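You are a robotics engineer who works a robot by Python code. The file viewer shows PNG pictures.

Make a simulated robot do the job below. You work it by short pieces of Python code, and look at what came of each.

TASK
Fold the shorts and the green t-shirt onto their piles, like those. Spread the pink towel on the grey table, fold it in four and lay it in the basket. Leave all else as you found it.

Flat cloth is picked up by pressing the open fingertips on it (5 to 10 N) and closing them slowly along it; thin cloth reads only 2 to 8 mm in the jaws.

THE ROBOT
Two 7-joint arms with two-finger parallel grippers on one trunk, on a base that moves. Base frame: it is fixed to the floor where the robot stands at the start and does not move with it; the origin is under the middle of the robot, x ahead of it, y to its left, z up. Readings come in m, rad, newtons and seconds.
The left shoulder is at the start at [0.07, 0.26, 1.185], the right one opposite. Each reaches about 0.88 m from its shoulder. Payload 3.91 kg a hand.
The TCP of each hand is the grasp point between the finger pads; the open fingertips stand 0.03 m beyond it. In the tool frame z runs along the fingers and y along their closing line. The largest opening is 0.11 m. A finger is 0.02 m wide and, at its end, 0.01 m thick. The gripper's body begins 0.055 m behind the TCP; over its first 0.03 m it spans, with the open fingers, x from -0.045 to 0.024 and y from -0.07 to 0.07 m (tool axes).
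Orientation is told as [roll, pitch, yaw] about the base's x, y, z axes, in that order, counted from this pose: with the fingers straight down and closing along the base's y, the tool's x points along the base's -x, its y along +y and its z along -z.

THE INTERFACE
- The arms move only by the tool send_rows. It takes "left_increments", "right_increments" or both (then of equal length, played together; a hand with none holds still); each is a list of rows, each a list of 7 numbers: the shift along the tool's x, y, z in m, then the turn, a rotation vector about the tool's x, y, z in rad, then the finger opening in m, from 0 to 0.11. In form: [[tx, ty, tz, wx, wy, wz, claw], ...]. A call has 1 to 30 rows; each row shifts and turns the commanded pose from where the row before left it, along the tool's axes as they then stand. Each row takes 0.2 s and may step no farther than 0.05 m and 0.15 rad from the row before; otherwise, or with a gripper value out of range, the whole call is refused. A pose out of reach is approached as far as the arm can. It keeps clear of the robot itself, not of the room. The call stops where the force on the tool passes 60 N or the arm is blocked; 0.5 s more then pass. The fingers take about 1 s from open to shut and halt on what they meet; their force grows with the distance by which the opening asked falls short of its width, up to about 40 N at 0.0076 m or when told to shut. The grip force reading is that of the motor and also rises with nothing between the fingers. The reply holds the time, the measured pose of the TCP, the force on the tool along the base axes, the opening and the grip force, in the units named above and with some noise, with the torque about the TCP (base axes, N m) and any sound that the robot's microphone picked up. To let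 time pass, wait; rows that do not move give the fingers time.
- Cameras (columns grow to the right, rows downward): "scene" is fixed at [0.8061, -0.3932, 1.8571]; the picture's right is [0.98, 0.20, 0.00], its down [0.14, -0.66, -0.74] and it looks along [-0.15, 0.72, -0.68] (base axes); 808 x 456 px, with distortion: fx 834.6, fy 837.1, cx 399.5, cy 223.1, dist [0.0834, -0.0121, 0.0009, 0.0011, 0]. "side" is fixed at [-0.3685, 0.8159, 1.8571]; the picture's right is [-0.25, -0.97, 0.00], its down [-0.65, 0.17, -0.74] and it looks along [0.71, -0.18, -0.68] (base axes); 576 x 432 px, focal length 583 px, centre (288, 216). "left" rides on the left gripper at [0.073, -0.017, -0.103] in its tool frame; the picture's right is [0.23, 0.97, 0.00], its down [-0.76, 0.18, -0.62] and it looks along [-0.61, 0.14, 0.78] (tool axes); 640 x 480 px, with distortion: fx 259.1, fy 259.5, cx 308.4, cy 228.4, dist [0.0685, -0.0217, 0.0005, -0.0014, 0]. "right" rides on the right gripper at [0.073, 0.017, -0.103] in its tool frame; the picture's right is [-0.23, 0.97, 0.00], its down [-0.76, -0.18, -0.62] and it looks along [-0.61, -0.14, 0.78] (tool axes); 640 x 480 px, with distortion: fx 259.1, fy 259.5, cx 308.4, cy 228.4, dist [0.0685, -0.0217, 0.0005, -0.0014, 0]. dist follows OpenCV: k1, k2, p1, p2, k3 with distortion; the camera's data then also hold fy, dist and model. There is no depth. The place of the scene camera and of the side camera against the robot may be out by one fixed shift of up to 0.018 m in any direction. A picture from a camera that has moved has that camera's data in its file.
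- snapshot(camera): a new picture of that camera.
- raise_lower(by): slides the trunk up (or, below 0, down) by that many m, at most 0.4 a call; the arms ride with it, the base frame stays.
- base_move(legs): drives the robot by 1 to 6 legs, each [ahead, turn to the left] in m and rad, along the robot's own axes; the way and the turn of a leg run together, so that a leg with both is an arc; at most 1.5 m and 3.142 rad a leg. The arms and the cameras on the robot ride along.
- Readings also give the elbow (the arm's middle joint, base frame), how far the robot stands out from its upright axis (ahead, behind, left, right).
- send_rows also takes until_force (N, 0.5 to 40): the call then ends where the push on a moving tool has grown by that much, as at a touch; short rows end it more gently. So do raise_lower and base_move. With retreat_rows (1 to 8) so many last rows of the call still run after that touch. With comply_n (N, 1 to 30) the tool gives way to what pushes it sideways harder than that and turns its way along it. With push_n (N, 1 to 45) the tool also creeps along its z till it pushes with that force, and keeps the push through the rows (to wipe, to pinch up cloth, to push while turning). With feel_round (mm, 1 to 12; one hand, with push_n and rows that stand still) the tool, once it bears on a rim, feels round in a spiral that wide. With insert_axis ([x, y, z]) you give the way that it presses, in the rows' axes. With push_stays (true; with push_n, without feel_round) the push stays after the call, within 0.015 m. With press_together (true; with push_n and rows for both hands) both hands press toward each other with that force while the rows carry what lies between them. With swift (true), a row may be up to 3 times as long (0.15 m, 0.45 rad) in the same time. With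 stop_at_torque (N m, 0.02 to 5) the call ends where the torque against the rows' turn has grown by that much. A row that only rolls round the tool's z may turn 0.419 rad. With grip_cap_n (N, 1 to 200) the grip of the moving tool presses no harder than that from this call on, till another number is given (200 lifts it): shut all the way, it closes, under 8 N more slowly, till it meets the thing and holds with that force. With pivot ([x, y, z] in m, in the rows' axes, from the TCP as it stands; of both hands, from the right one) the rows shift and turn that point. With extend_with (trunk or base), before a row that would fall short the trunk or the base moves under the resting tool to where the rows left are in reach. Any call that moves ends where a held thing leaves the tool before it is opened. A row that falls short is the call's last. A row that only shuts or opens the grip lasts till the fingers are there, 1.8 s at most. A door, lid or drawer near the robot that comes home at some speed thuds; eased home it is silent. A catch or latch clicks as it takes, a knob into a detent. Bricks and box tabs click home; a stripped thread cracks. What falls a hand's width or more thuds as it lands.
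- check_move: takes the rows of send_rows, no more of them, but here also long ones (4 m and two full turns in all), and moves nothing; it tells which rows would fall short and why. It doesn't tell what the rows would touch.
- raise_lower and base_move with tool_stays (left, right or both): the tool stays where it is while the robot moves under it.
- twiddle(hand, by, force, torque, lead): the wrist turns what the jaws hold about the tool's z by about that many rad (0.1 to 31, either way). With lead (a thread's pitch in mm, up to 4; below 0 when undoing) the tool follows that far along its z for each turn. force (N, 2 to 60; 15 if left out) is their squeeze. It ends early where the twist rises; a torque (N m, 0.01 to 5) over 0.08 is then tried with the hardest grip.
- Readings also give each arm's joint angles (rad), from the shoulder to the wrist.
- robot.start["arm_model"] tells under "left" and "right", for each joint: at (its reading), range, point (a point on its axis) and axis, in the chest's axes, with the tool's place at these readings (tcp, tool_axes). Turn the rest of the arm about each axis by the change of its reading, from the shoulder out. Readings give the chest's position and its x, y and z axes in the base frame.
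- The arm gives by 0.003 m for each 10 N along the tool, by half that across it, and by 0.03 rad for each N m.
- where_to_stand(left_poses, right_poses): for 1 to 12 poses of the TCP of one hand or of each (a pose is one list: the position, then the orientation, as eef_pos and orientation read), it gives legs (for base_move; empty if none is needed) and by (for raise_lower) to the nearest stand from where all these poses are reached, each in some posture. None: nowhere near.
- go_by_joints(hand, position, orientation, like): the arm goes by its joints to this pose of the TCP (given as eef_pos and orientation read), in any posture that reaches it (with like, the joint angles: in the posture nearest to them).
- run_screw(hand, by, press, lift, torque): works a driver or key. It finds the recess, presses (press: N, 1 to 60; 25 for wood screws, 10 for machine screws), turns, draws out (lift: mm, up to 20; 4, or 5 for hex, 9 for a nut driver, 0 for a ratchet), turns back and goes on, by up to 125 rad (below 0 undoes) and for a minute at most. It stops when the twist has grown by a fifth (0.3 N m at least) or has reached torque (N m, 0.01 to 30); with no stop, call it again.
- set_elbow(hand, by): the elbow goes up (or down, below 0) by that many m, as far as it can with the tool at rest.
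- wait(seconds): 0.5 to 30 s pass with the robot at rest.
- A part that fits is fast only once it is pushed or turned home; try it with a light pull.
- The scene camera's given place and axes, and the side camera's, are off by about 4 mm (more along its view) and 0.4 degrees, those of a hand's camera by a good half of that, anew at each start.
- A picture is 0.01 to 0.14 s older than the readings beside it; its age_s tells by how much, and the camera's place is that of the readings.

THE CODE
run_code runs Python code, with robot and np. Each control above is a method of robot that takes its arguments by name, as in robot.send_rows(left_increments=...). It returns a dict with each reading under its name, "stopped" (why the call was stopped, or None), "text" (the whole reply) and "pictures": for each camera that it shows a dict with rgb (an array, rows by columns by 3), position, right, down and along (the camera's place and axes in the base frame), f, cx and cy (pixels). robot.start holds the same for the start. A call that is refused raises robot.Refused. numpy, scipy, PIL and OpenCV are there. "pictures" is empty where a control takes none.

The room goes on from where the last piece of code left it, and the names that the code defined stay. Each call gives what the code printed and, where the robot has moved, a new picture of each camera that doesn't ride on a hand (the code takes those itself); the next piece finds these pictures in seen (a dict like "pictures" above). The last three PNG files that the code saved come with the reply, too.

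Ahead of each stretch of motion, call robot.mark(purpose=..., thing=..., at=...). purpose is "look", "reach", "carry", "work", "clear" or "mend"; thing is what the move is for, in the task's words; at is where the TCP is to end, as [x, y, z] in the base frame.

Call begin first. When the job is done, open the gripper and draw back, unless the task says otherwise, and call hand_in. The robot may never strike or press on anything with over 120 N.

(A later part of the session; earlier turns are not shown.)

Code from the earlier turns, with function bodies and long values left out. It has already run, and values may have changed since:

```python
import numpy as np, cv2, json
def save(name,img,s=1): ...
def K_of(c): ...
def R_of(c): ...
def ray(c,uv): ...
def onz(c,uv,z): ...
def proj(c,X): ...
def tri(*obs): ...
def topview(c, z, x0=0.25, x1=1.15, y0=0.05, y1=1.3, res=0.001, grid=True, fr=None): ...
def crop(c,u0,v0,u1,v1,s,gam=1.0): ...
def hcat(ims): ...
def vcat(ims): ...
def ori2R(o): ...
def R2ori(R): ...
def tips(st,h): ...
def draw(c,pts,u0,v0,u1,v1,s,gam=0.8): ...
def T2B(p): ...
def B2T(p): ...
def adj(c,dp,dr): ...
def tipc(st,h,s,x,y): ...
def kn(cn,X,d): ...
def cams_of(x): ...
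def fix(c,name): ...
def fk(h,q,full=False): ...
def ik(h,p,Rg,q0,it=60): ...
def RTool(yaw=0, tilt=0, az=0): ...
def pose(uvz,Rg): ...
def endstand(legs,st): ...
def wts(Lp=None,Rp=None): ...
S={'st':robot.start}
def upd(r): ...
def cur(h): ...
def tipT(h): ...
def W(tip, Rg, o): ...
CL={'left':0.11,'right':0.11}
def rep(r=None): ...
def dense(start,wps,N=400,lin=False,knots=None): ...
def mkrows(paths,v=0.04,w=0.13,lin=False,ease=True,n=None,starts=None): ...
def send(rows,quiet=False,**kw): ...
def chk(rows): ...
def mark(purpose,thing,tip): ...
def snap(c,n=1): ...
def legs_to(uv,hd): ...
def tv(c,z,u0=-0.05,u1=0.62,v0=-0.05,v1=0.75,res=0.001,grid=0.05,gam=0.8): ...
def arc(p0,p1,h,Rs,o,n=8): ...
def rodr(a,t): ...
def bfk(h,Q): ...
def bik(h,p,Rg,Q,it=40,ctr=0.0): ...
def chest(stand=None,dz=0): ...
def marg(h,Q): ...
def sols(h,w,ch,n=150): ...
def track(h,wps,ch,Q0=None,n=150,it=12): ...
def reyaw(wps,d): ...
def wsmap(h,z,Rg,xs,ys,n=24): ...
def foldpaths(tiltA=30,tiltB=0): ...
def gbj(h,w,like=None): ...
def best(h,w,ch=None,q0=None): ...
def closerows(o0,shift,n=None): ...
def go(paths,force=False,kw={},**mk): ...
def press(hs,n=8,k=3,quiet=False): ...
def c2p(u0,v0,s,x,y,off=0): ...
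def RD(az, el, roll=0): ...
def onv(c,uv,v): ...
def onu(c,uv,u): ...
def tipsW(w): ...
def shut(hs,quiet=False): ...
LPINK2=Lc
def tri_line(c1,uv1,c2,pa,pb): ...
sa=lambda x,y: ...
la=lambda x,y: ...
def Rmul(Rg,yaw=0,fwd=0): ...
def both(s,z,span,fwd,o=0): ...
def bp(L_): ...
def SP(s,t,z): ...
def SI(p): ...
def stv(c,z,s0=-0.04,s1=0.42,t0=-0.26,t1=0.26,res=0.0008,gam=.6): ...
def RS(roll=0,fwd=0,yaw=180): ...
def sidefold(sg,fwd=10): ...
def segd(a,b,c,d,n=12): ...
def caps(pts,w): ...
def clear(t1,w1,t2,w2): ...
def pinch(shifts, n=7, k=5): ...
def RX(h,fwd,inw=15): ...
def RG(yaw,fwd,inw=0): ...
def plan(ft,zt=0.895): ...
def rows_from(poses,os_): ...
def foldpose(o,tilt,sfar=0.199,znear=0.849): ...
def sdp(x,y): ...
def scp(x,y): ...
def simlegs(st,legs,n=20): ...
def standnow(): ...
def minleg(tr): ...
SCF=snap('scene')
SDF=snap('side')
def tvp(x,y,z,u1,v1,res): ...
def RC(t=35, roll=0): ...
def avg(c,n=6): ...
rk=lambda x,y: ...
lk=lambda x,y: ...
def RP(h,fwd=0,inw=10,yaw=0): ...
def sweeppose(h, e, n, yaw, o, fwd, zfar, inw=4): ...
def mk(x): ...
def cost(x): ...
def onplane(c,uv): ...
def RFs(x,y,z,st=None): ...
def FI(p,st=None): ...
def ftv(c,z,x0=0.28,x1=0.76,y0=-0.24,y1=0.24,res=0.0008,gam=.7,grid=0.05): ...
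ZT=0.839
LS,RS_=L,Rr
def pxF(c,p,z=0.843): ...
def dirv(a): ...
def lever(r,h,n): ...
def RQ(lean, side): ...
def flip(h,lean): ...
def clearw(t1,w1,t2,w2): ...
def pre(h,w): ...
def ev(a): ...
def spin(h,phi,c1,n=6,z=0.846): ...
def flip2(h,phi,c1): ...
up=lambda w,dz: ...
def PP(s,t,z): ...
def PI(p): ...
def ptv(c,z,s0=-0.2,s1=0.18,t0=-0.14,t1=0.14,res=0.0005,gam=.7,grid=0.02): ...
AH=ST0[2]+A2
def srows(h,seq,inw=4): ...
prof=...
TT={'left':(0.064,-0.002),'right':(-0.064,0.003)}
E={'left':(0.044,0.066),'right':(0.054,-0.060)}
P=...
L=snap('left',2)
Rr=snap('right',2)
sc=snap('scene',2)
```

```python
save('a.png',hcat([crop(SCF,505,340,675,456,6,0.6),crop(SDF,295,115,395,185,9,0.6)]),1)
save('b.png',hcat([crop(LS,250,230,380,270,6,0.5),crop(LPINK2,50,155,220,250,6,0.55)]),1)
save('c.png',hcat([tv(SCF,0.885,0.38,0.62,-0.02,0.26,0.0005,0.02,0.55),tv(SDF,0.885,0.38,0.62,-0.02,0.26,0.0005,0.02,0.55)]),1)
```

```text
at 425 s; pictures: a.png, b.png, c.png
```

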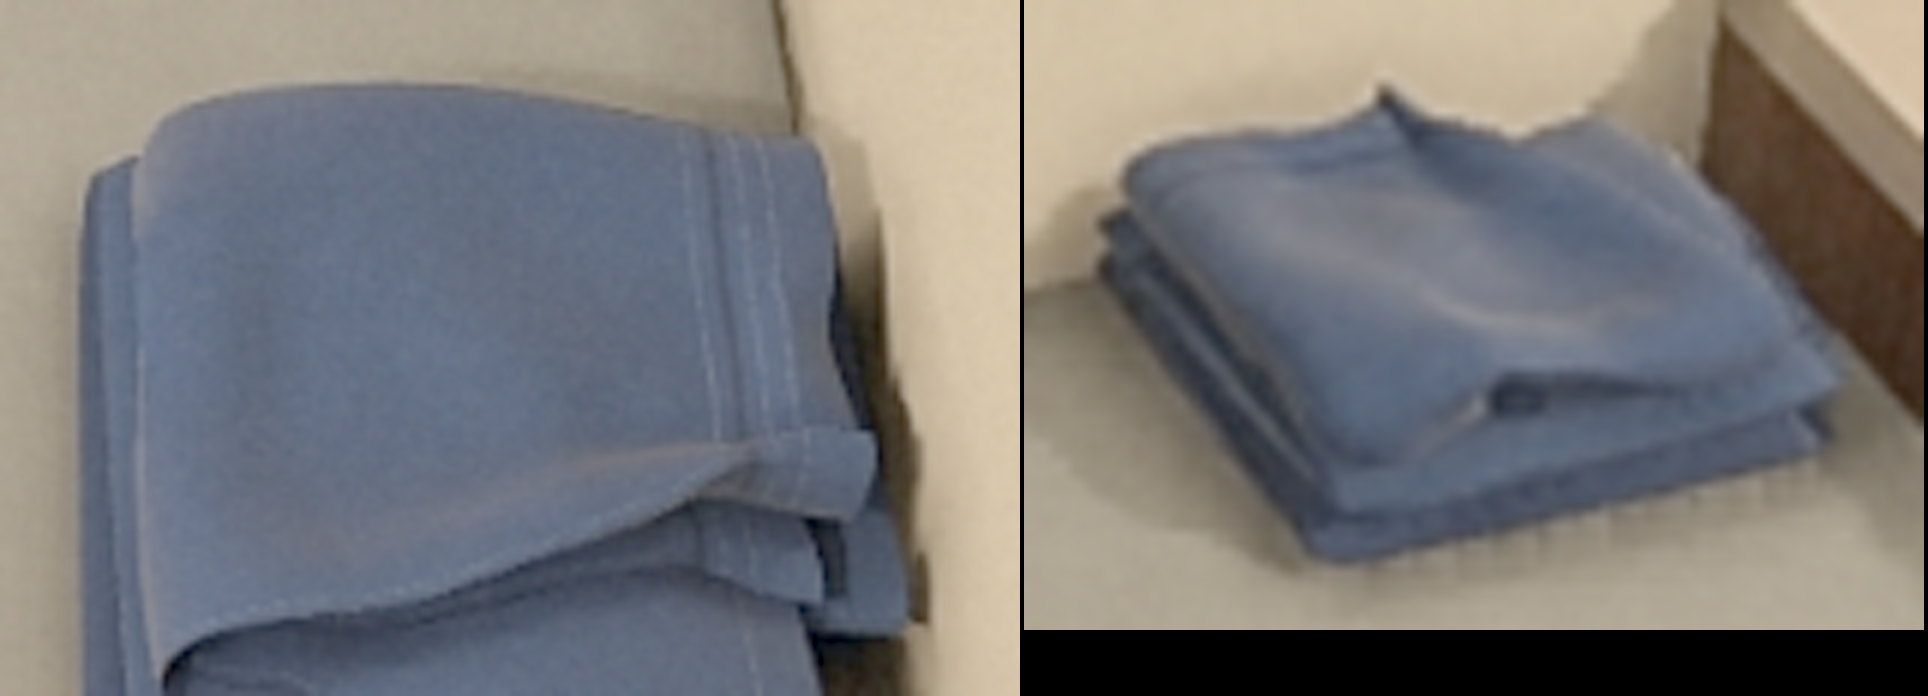

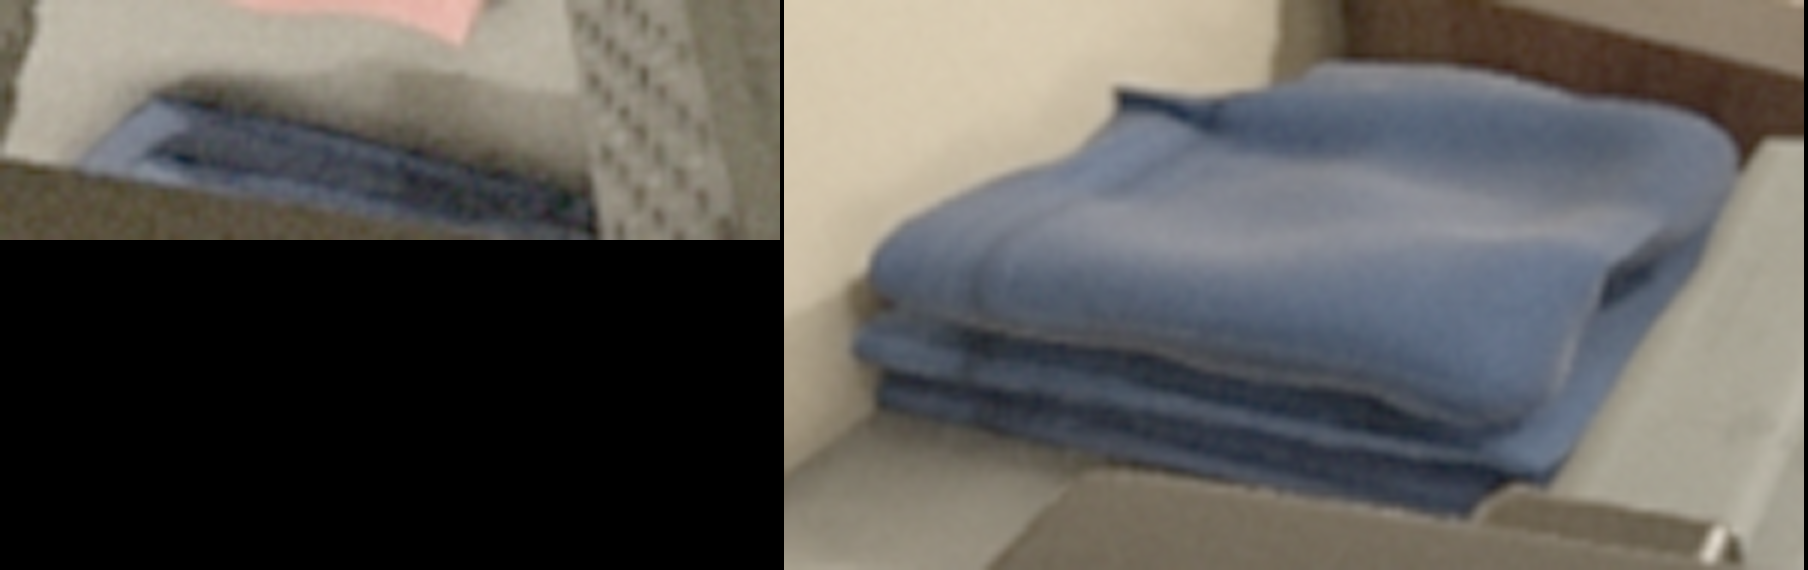

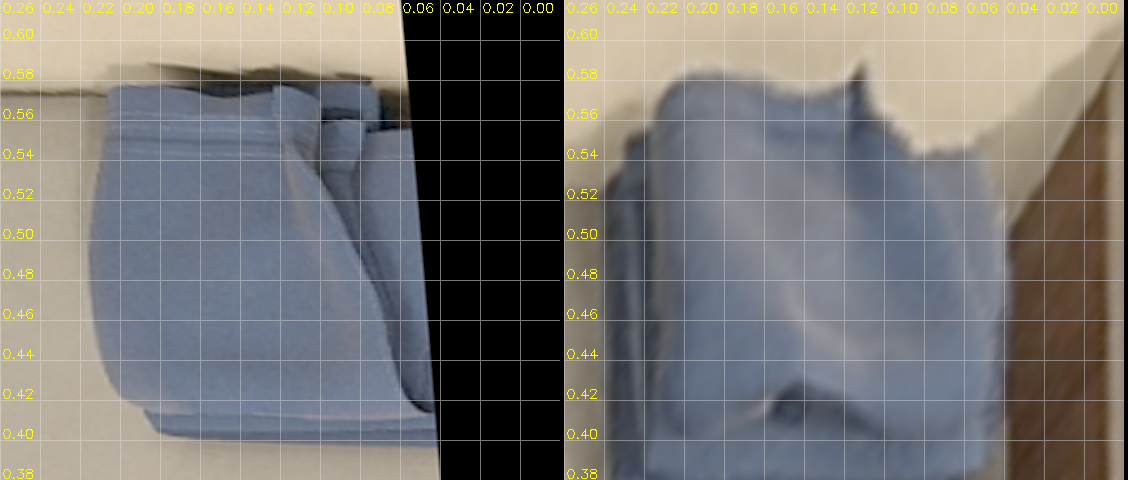

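```python
YP=AH-90
def RE(fwd,inw=0,yaw=None): return RP('left',fwd,inw,YP if yaw is None else yaw)
mark('reach','shorts',[0.455,0.135,0.88])
P={'left':[W(PP(0.035,0.085,0.94),RE(4,6,YP+45),0.055),W(PP(0.028,0.072,0.90),RE(9,0),0.058)],
   'right':[W([0.40,0.21,0.985],RP('right',8,8,70),0.08),W([0.455,0.135,0.945],RTool(180,18,0),0.10)]}
qn={h:np.array(S['st'][h+'_joint angles']) for h in P}
tl=track('left',P['left'],chest(),qn['left']);tr_=track('right',P['right'],chest(),qn['right']);print(tl[0],tr_[0],clearw(tl,P['left'],tr_,P['right']))
r=go(P,v=0.03,w=0.14)
if r:
    L=snap('left',2);Rr=snap('right',3);sc=snap('scene',2);sd=snap('side',2)
    save('a.png',hcat([ptv(L,0.852,-0.08,0.14,-0.12,0.14,0.0004),tv(Rr,0.885,0.38,0.62,-0.02,0.26,0.0004,0.02,0.55)]),1)
    save('b.png',hcat([L['rgb'],crop(Rr,0,0,640,480,1,0.6)]),1.4)
```

```text
0.4128095852617517 0.2885517643299047 [(0.201, 4, 4), (0.217, 4, 4)]
check(13 rows,/1): every row is in reach
t 427.6 stopped None base [-0.28  0.21] 15.9 chest z 1.2441
  left tip [0.192 0.415 0.899] ori [   8.9    0.2 -135.9] F [0.0, -0.5, -0.2] open 0.0562 grip 0.0 elb [0.06 0.63 1.3 ] q [ 1.77  0.22 -2.1   1.8  -0.92  0.01  0.48]
  right tip [0.454 0.134 0.945] ori [ -0.1  18.1 179.8] F [-0.4, -0.3, 0.0] open 0.0983 grip 0.1 elb [ 0.23 -0.04  1.32] q [ 1.83  0.37 -2.22  1.34 -0.98  0.05 -0.29]
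  # left joints allow a turn about the tool's z of: [3.665, -2.618]
  # right joints allow a turn about the tool's z of: [3.491, -2.793]
at 428 s; pictures: scene, side, a.png, b.png
```

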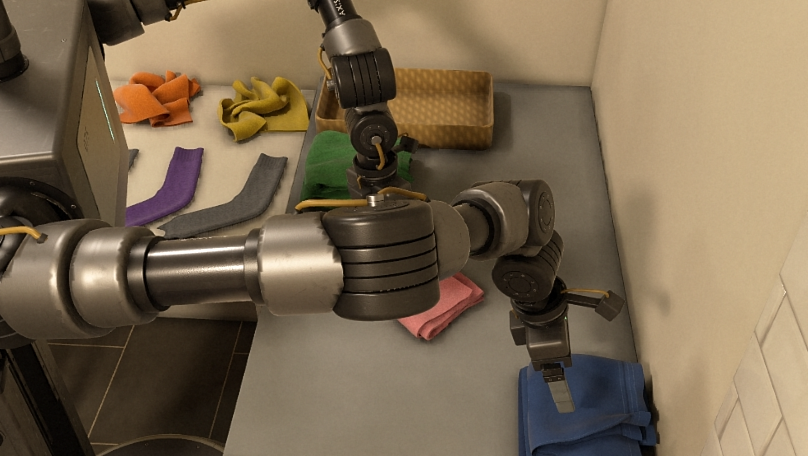

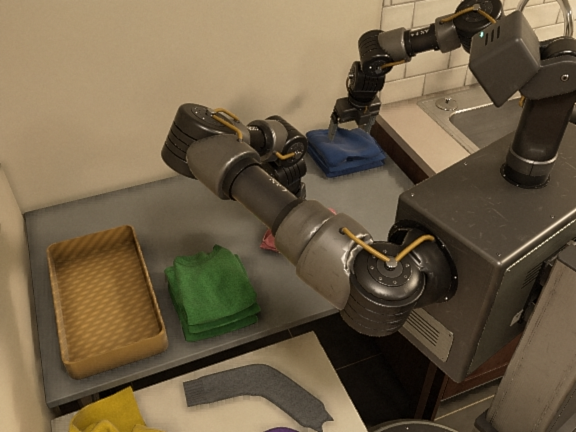

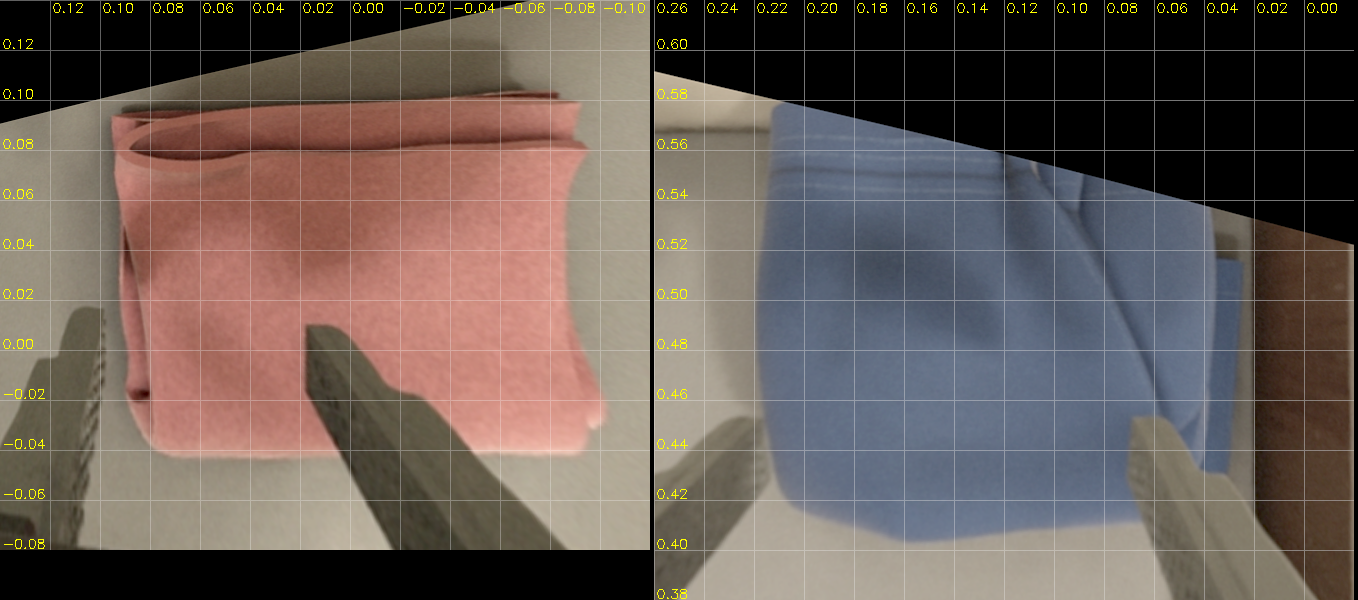

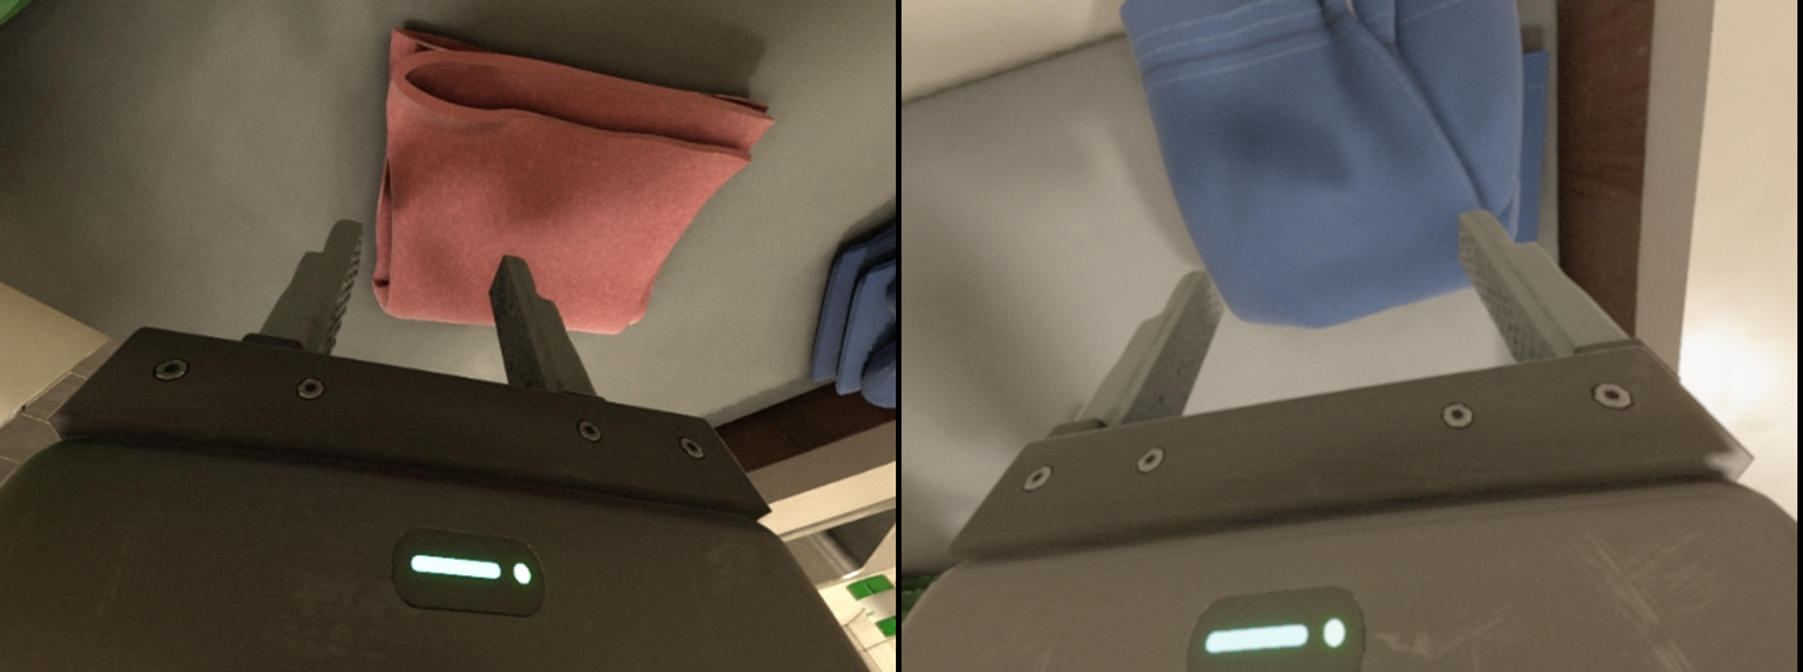

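```python
rep()
sc=snap('scene',3);sd=snap('side',3);cl=snap('left',2);cr=snap('right',2)
save('a.png',sc['rgb'],2);save('b.png',sd['rgb'],2);save('c.png',hcat([cl['rgb'],cr['rgb']]) if True else None,1.4)
```

```text
t 427.6 stopped None base [-0.28  0.21] 15.9 chest z 1.2441
  left tip [0.192 0.415 0.899] ori [   8.9    0.2 -135.9] F [0.0, -0.5, -0.2] open 0.0562 grip 0.0 elb [0.06 0.63 1.3 ] q [ 1.77  0.22 -2.1   1.8  -0.92  0.01  0.48]
  right tip [0.454 0.134 0.945] ori [ -0.1  18.1 179.8] F [-0.4, -0.3, 0.0] open 0.0983 grip 0.1 elb [ 0.23 -0.04  1.32] q [ 1.83  0.37 -2.22  1.34 -0.98  0.05 -0.29]
  # left joints allow a turn about the tool's z of: [3.665, -2.618]
  # right joints allow a turn about the tool's z of: [3.491, -2.793]
at 428 s; pictures: a.png, b.png, c.png
```

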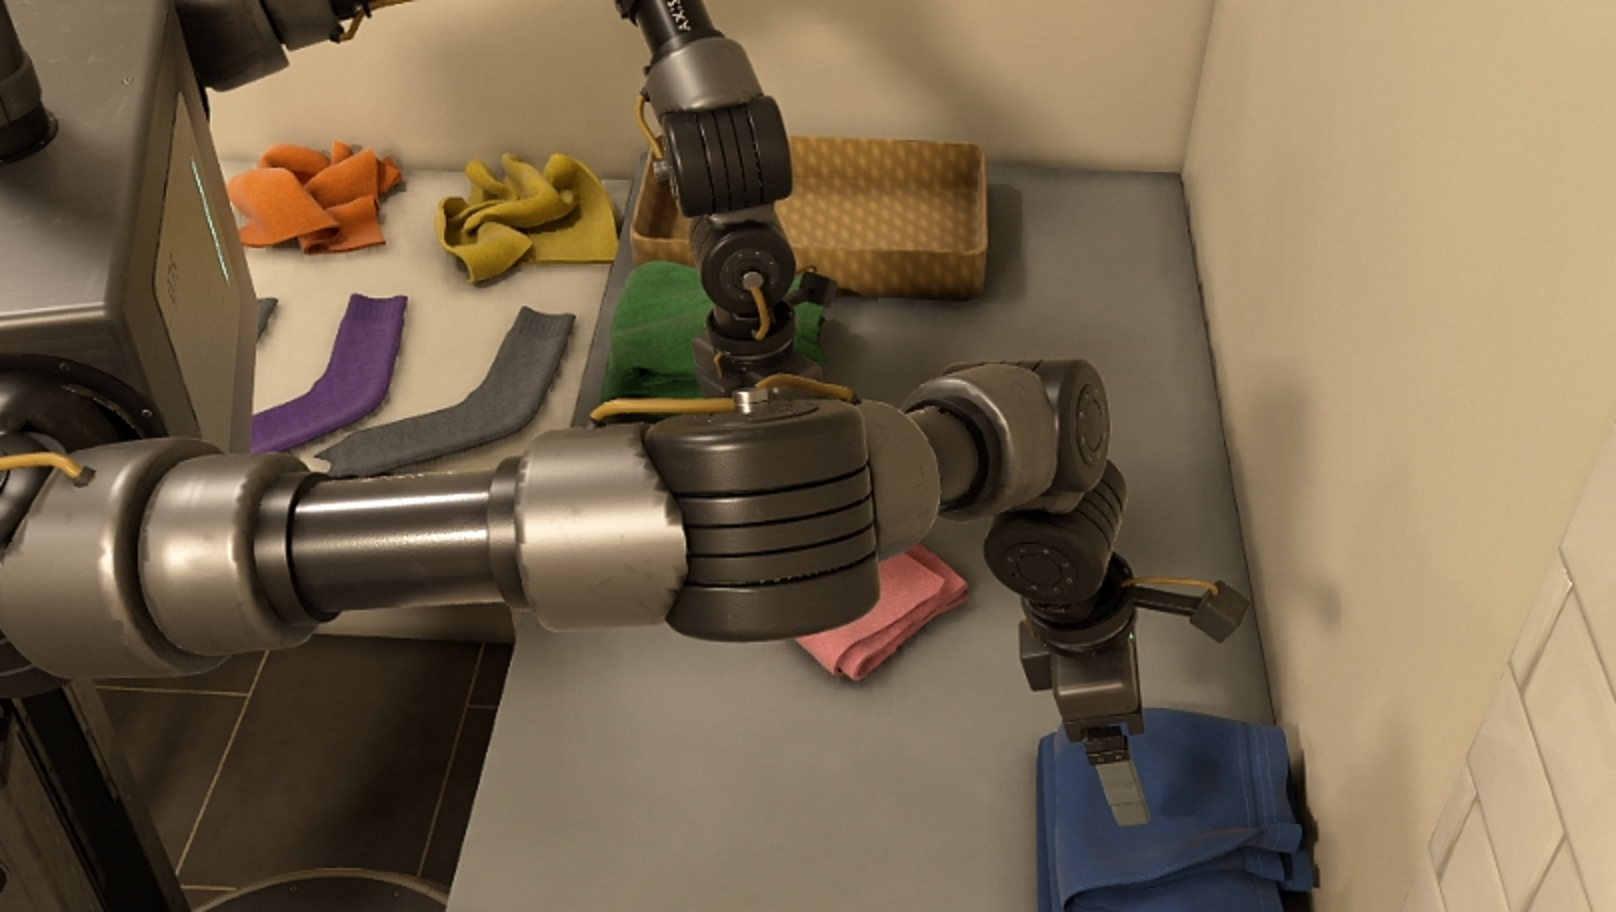

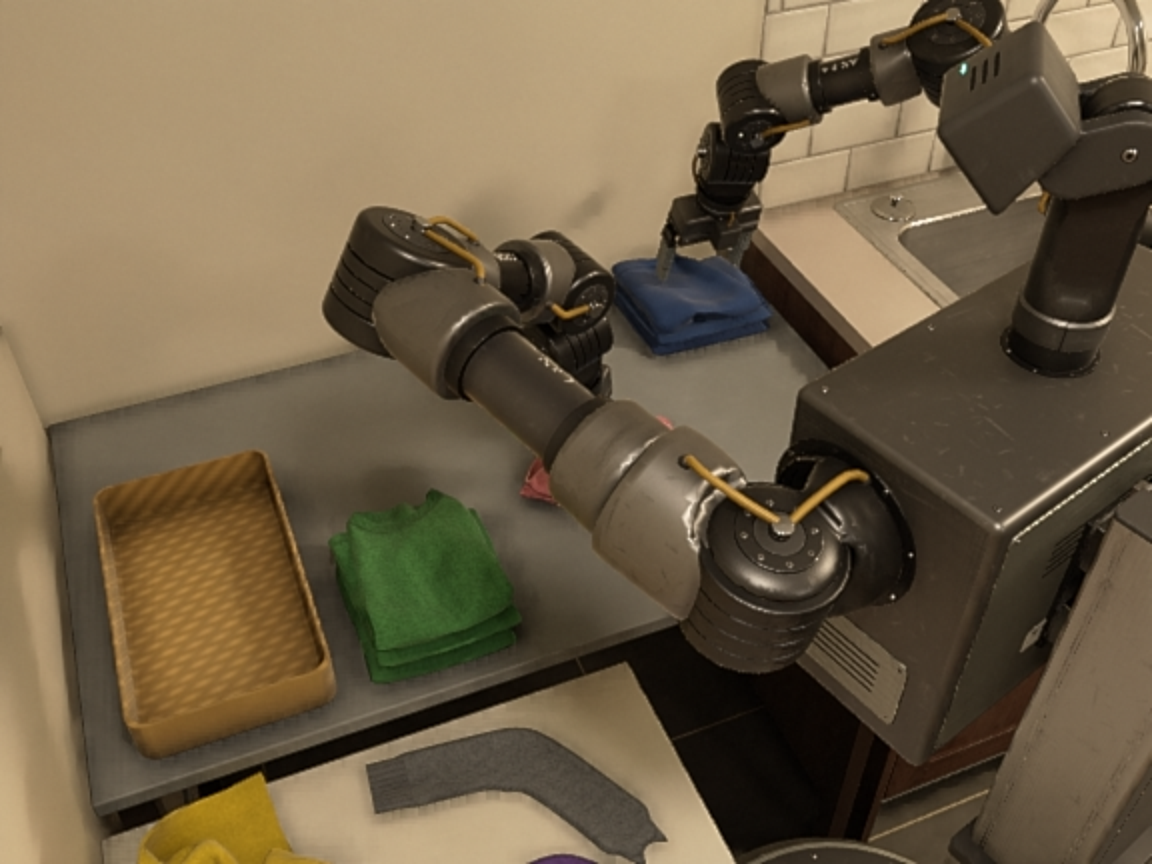

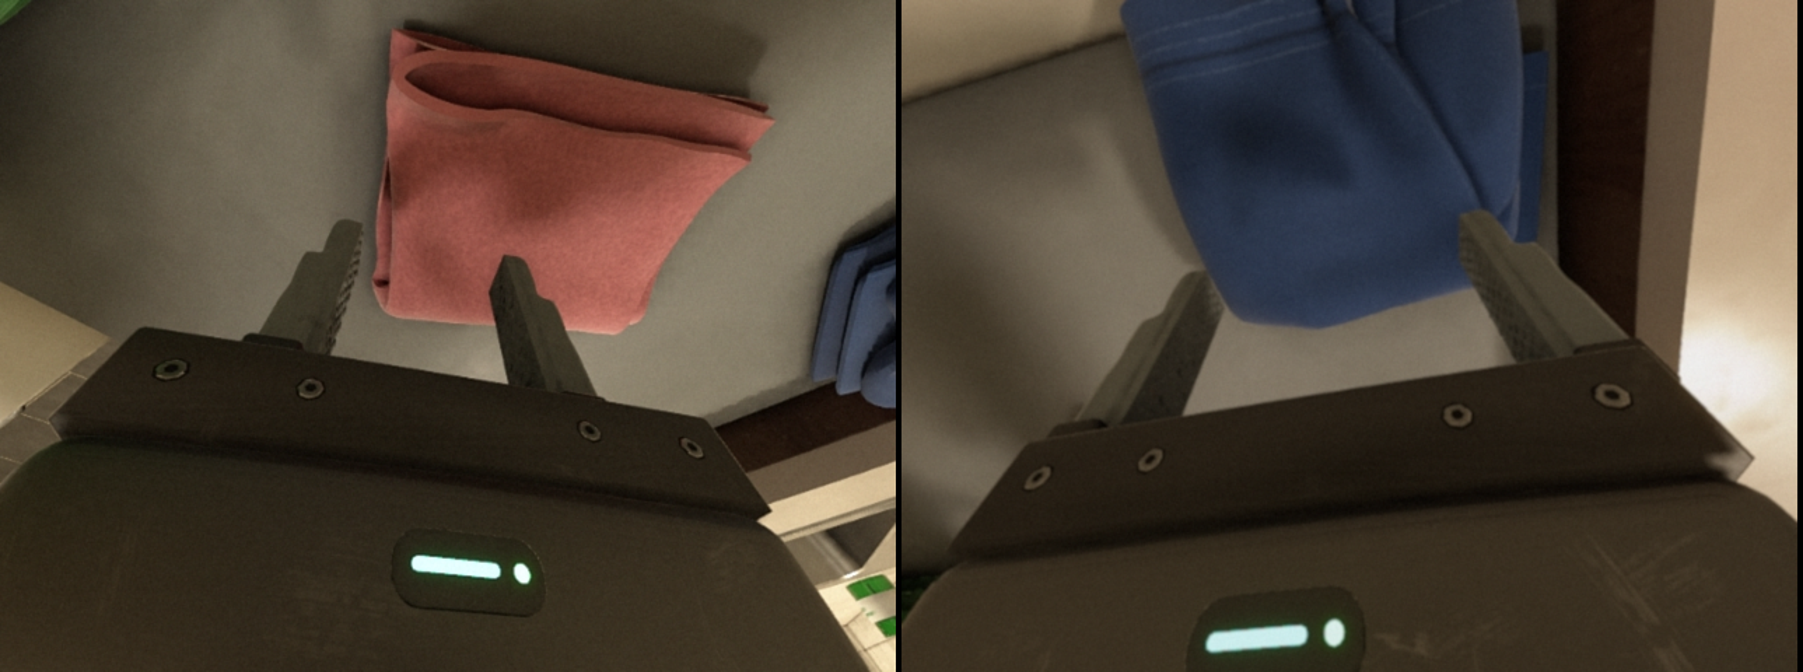

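```python
a=ptv(cl,0.845,-0.08,0.16,-0.13,0.14,0.0004);b=ptv(cl,0.858,-0.08,0.16,-0.13,0.14,0.0004)
save('a.png',hcat([a,b]))
save('b.png',crop(cl,220,0,600,280,3.5,0.7))
save('c.png',hcat([crop(sc,500,330,680,456,5,0.7),crop(sd,290,110,400,190,7,0.7)]))
print(YP,PI(tipT('left')),CL)
```

```text
-45.83684306109701 [0.028 0.072 0.899] {'left': 0.058, 'right': 0.1}
at 428 s; pictures: a.png, b.png, c.png
```

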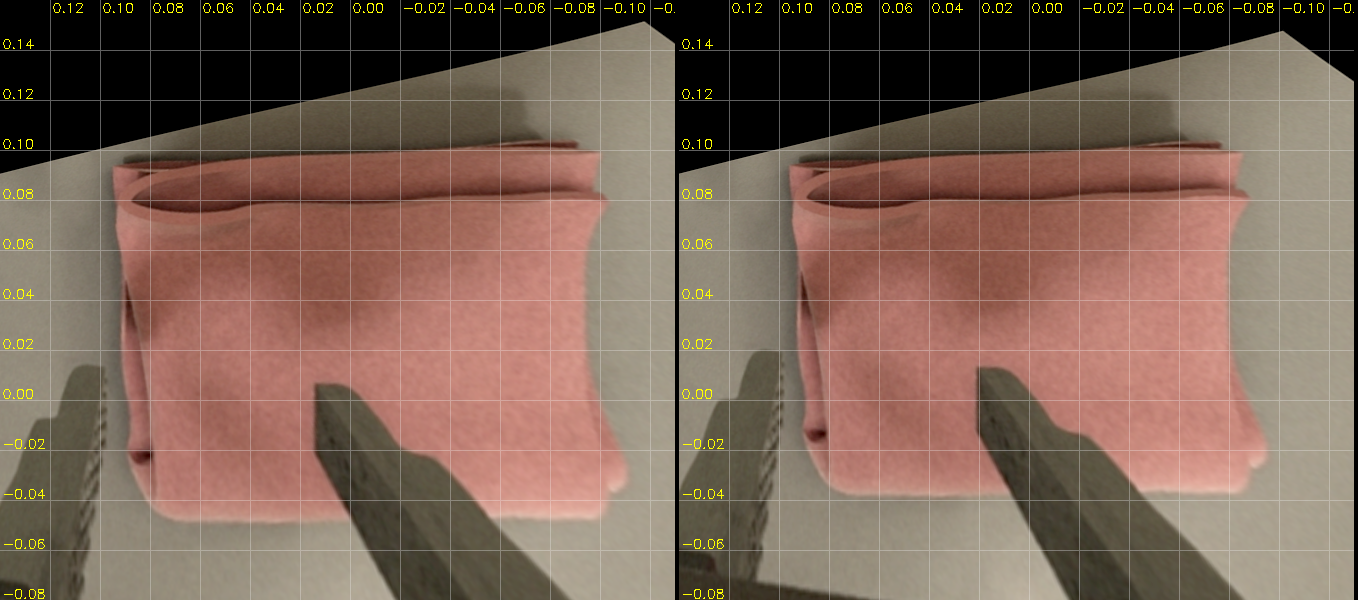

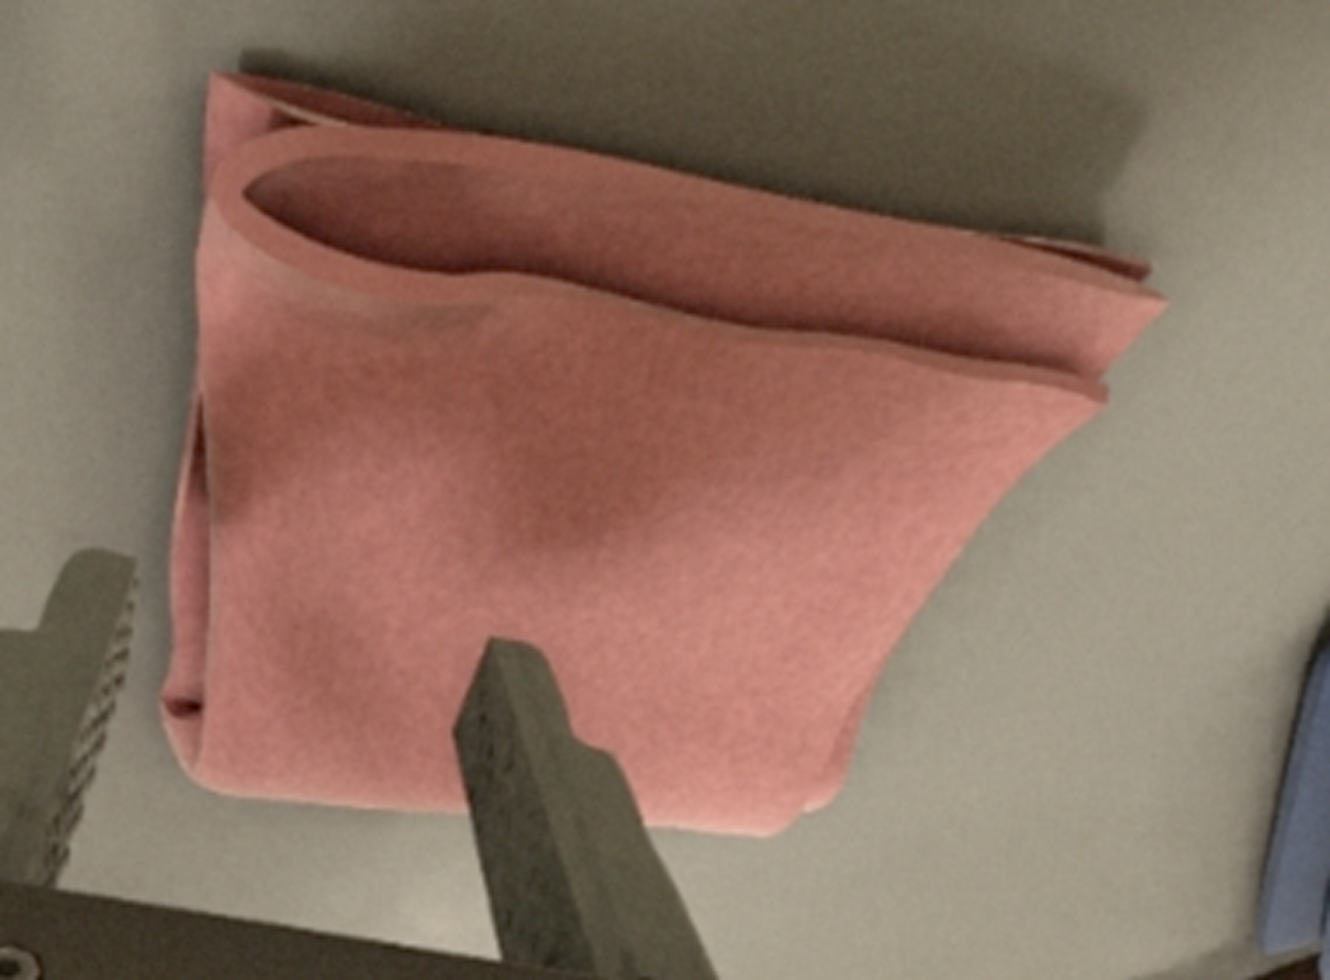

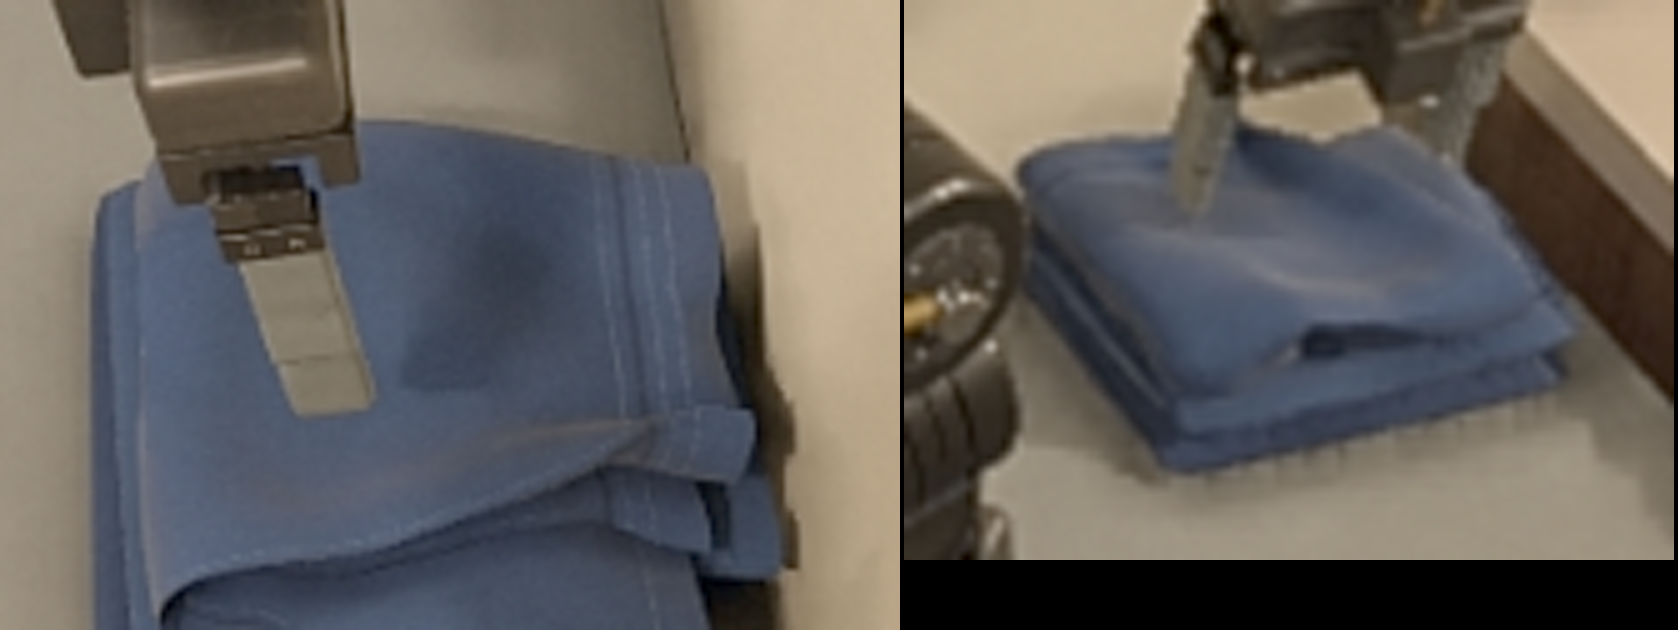

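```python
mark('work','shorts',[0.445,0.14,0.878])
r=go({'right':[W([0.447,0.139,0.905],RTool(180,15,0),0.06),W([0.445,0.14,0.878],RTool(180,14,0),0.06)]},v=0.014)
sc=snap('scene',2);sd=snap('side',2);cr=snap('right',1)
save('c.png',hcat([crop(sc,500,330,680,456,5,0.7),crop(sd,290,110,400,190,7,0.7)]));save('b.png',cr['rgb'],1.5)
```

```text
check(7 rows,/1): every row is in reach
t 429.7 stopped None base [-0.28  0.21] 15.9 chest z 1.2448
  left tip [0.191 0.416 0.9  ] ori [   9.     0.2 -135.8] F [0.0, -0.6, -0.1] open 0.0562 grip 0.0 elb [0.06 0.63 1.3 ] q [ 1.77  0.22 -2.1   1.8  -0.92  0.01  0.48]
  right tip [0.445 0.141 0.882] ori [  -0.1   14.5 -180. ] F [1.8, -0.2, 8.3] open 0.0585 grip 0.1 elb [ 0.24 -0.03  1.27] q [ 1.68  0.34 -2.17  1.23 -0.97  0.04 -0.36]
  # right joints allow a turn about the tool's z of: [3.665, -2.793]
at 430 s; pictures: scene, side, c.png, b.png
```

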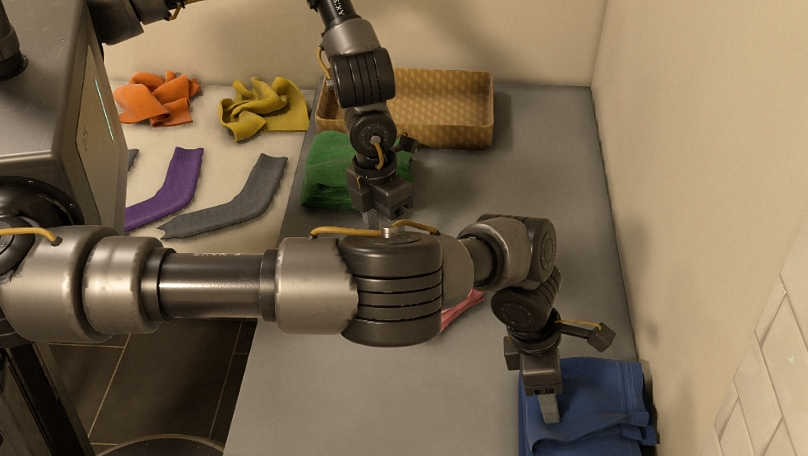

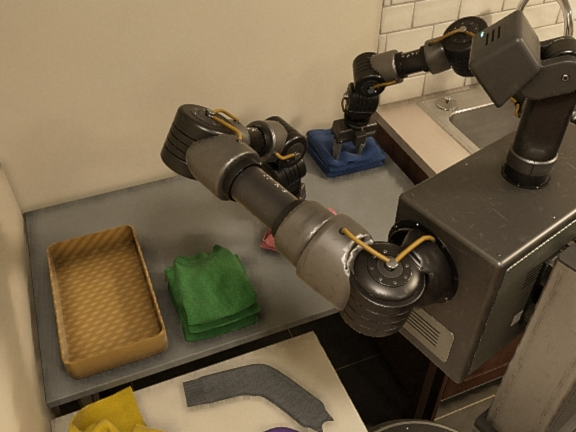

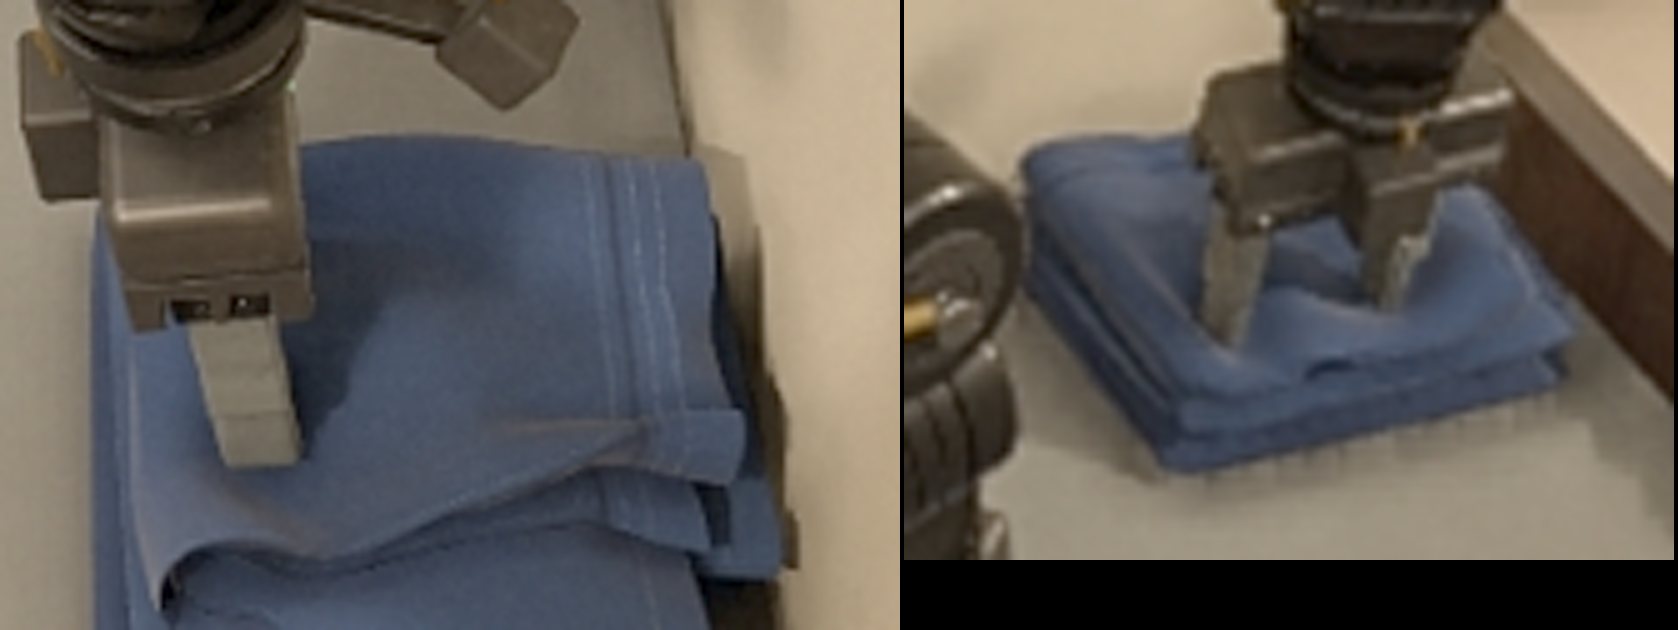

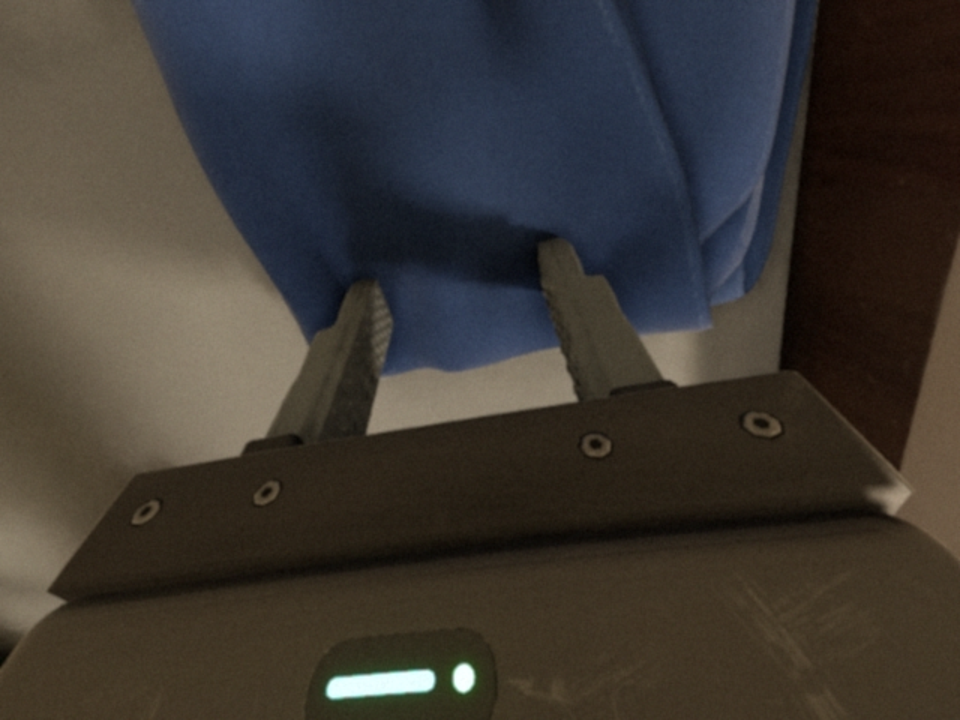

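```python
print(B2T(sc['position']),B2T(sd['position']))
print(robot.start['right_eef_pos'],robot.start['right_orientation'],robot.start['left_eef_pos'])
a=tv(SCF,0.90,-0.1,0.6,0.5,1.05,0.001);b=tv(SDF,0.90,-0.1,0.6,0.5,1.05,0.001)
save('a.png',hcat([a,b]),1.3)
save('b.png',SDF['rgb'],2)
```

```text
[ 0.282 -0.572  1.853] [-0.718  0.785  1.853]
[0.451, 0.0734, 1.0068] [0.0, 0.002, 0.0] [0.4285, 0.4663, 1.0937]
at 430 s; pictures: a.png, b.png
```

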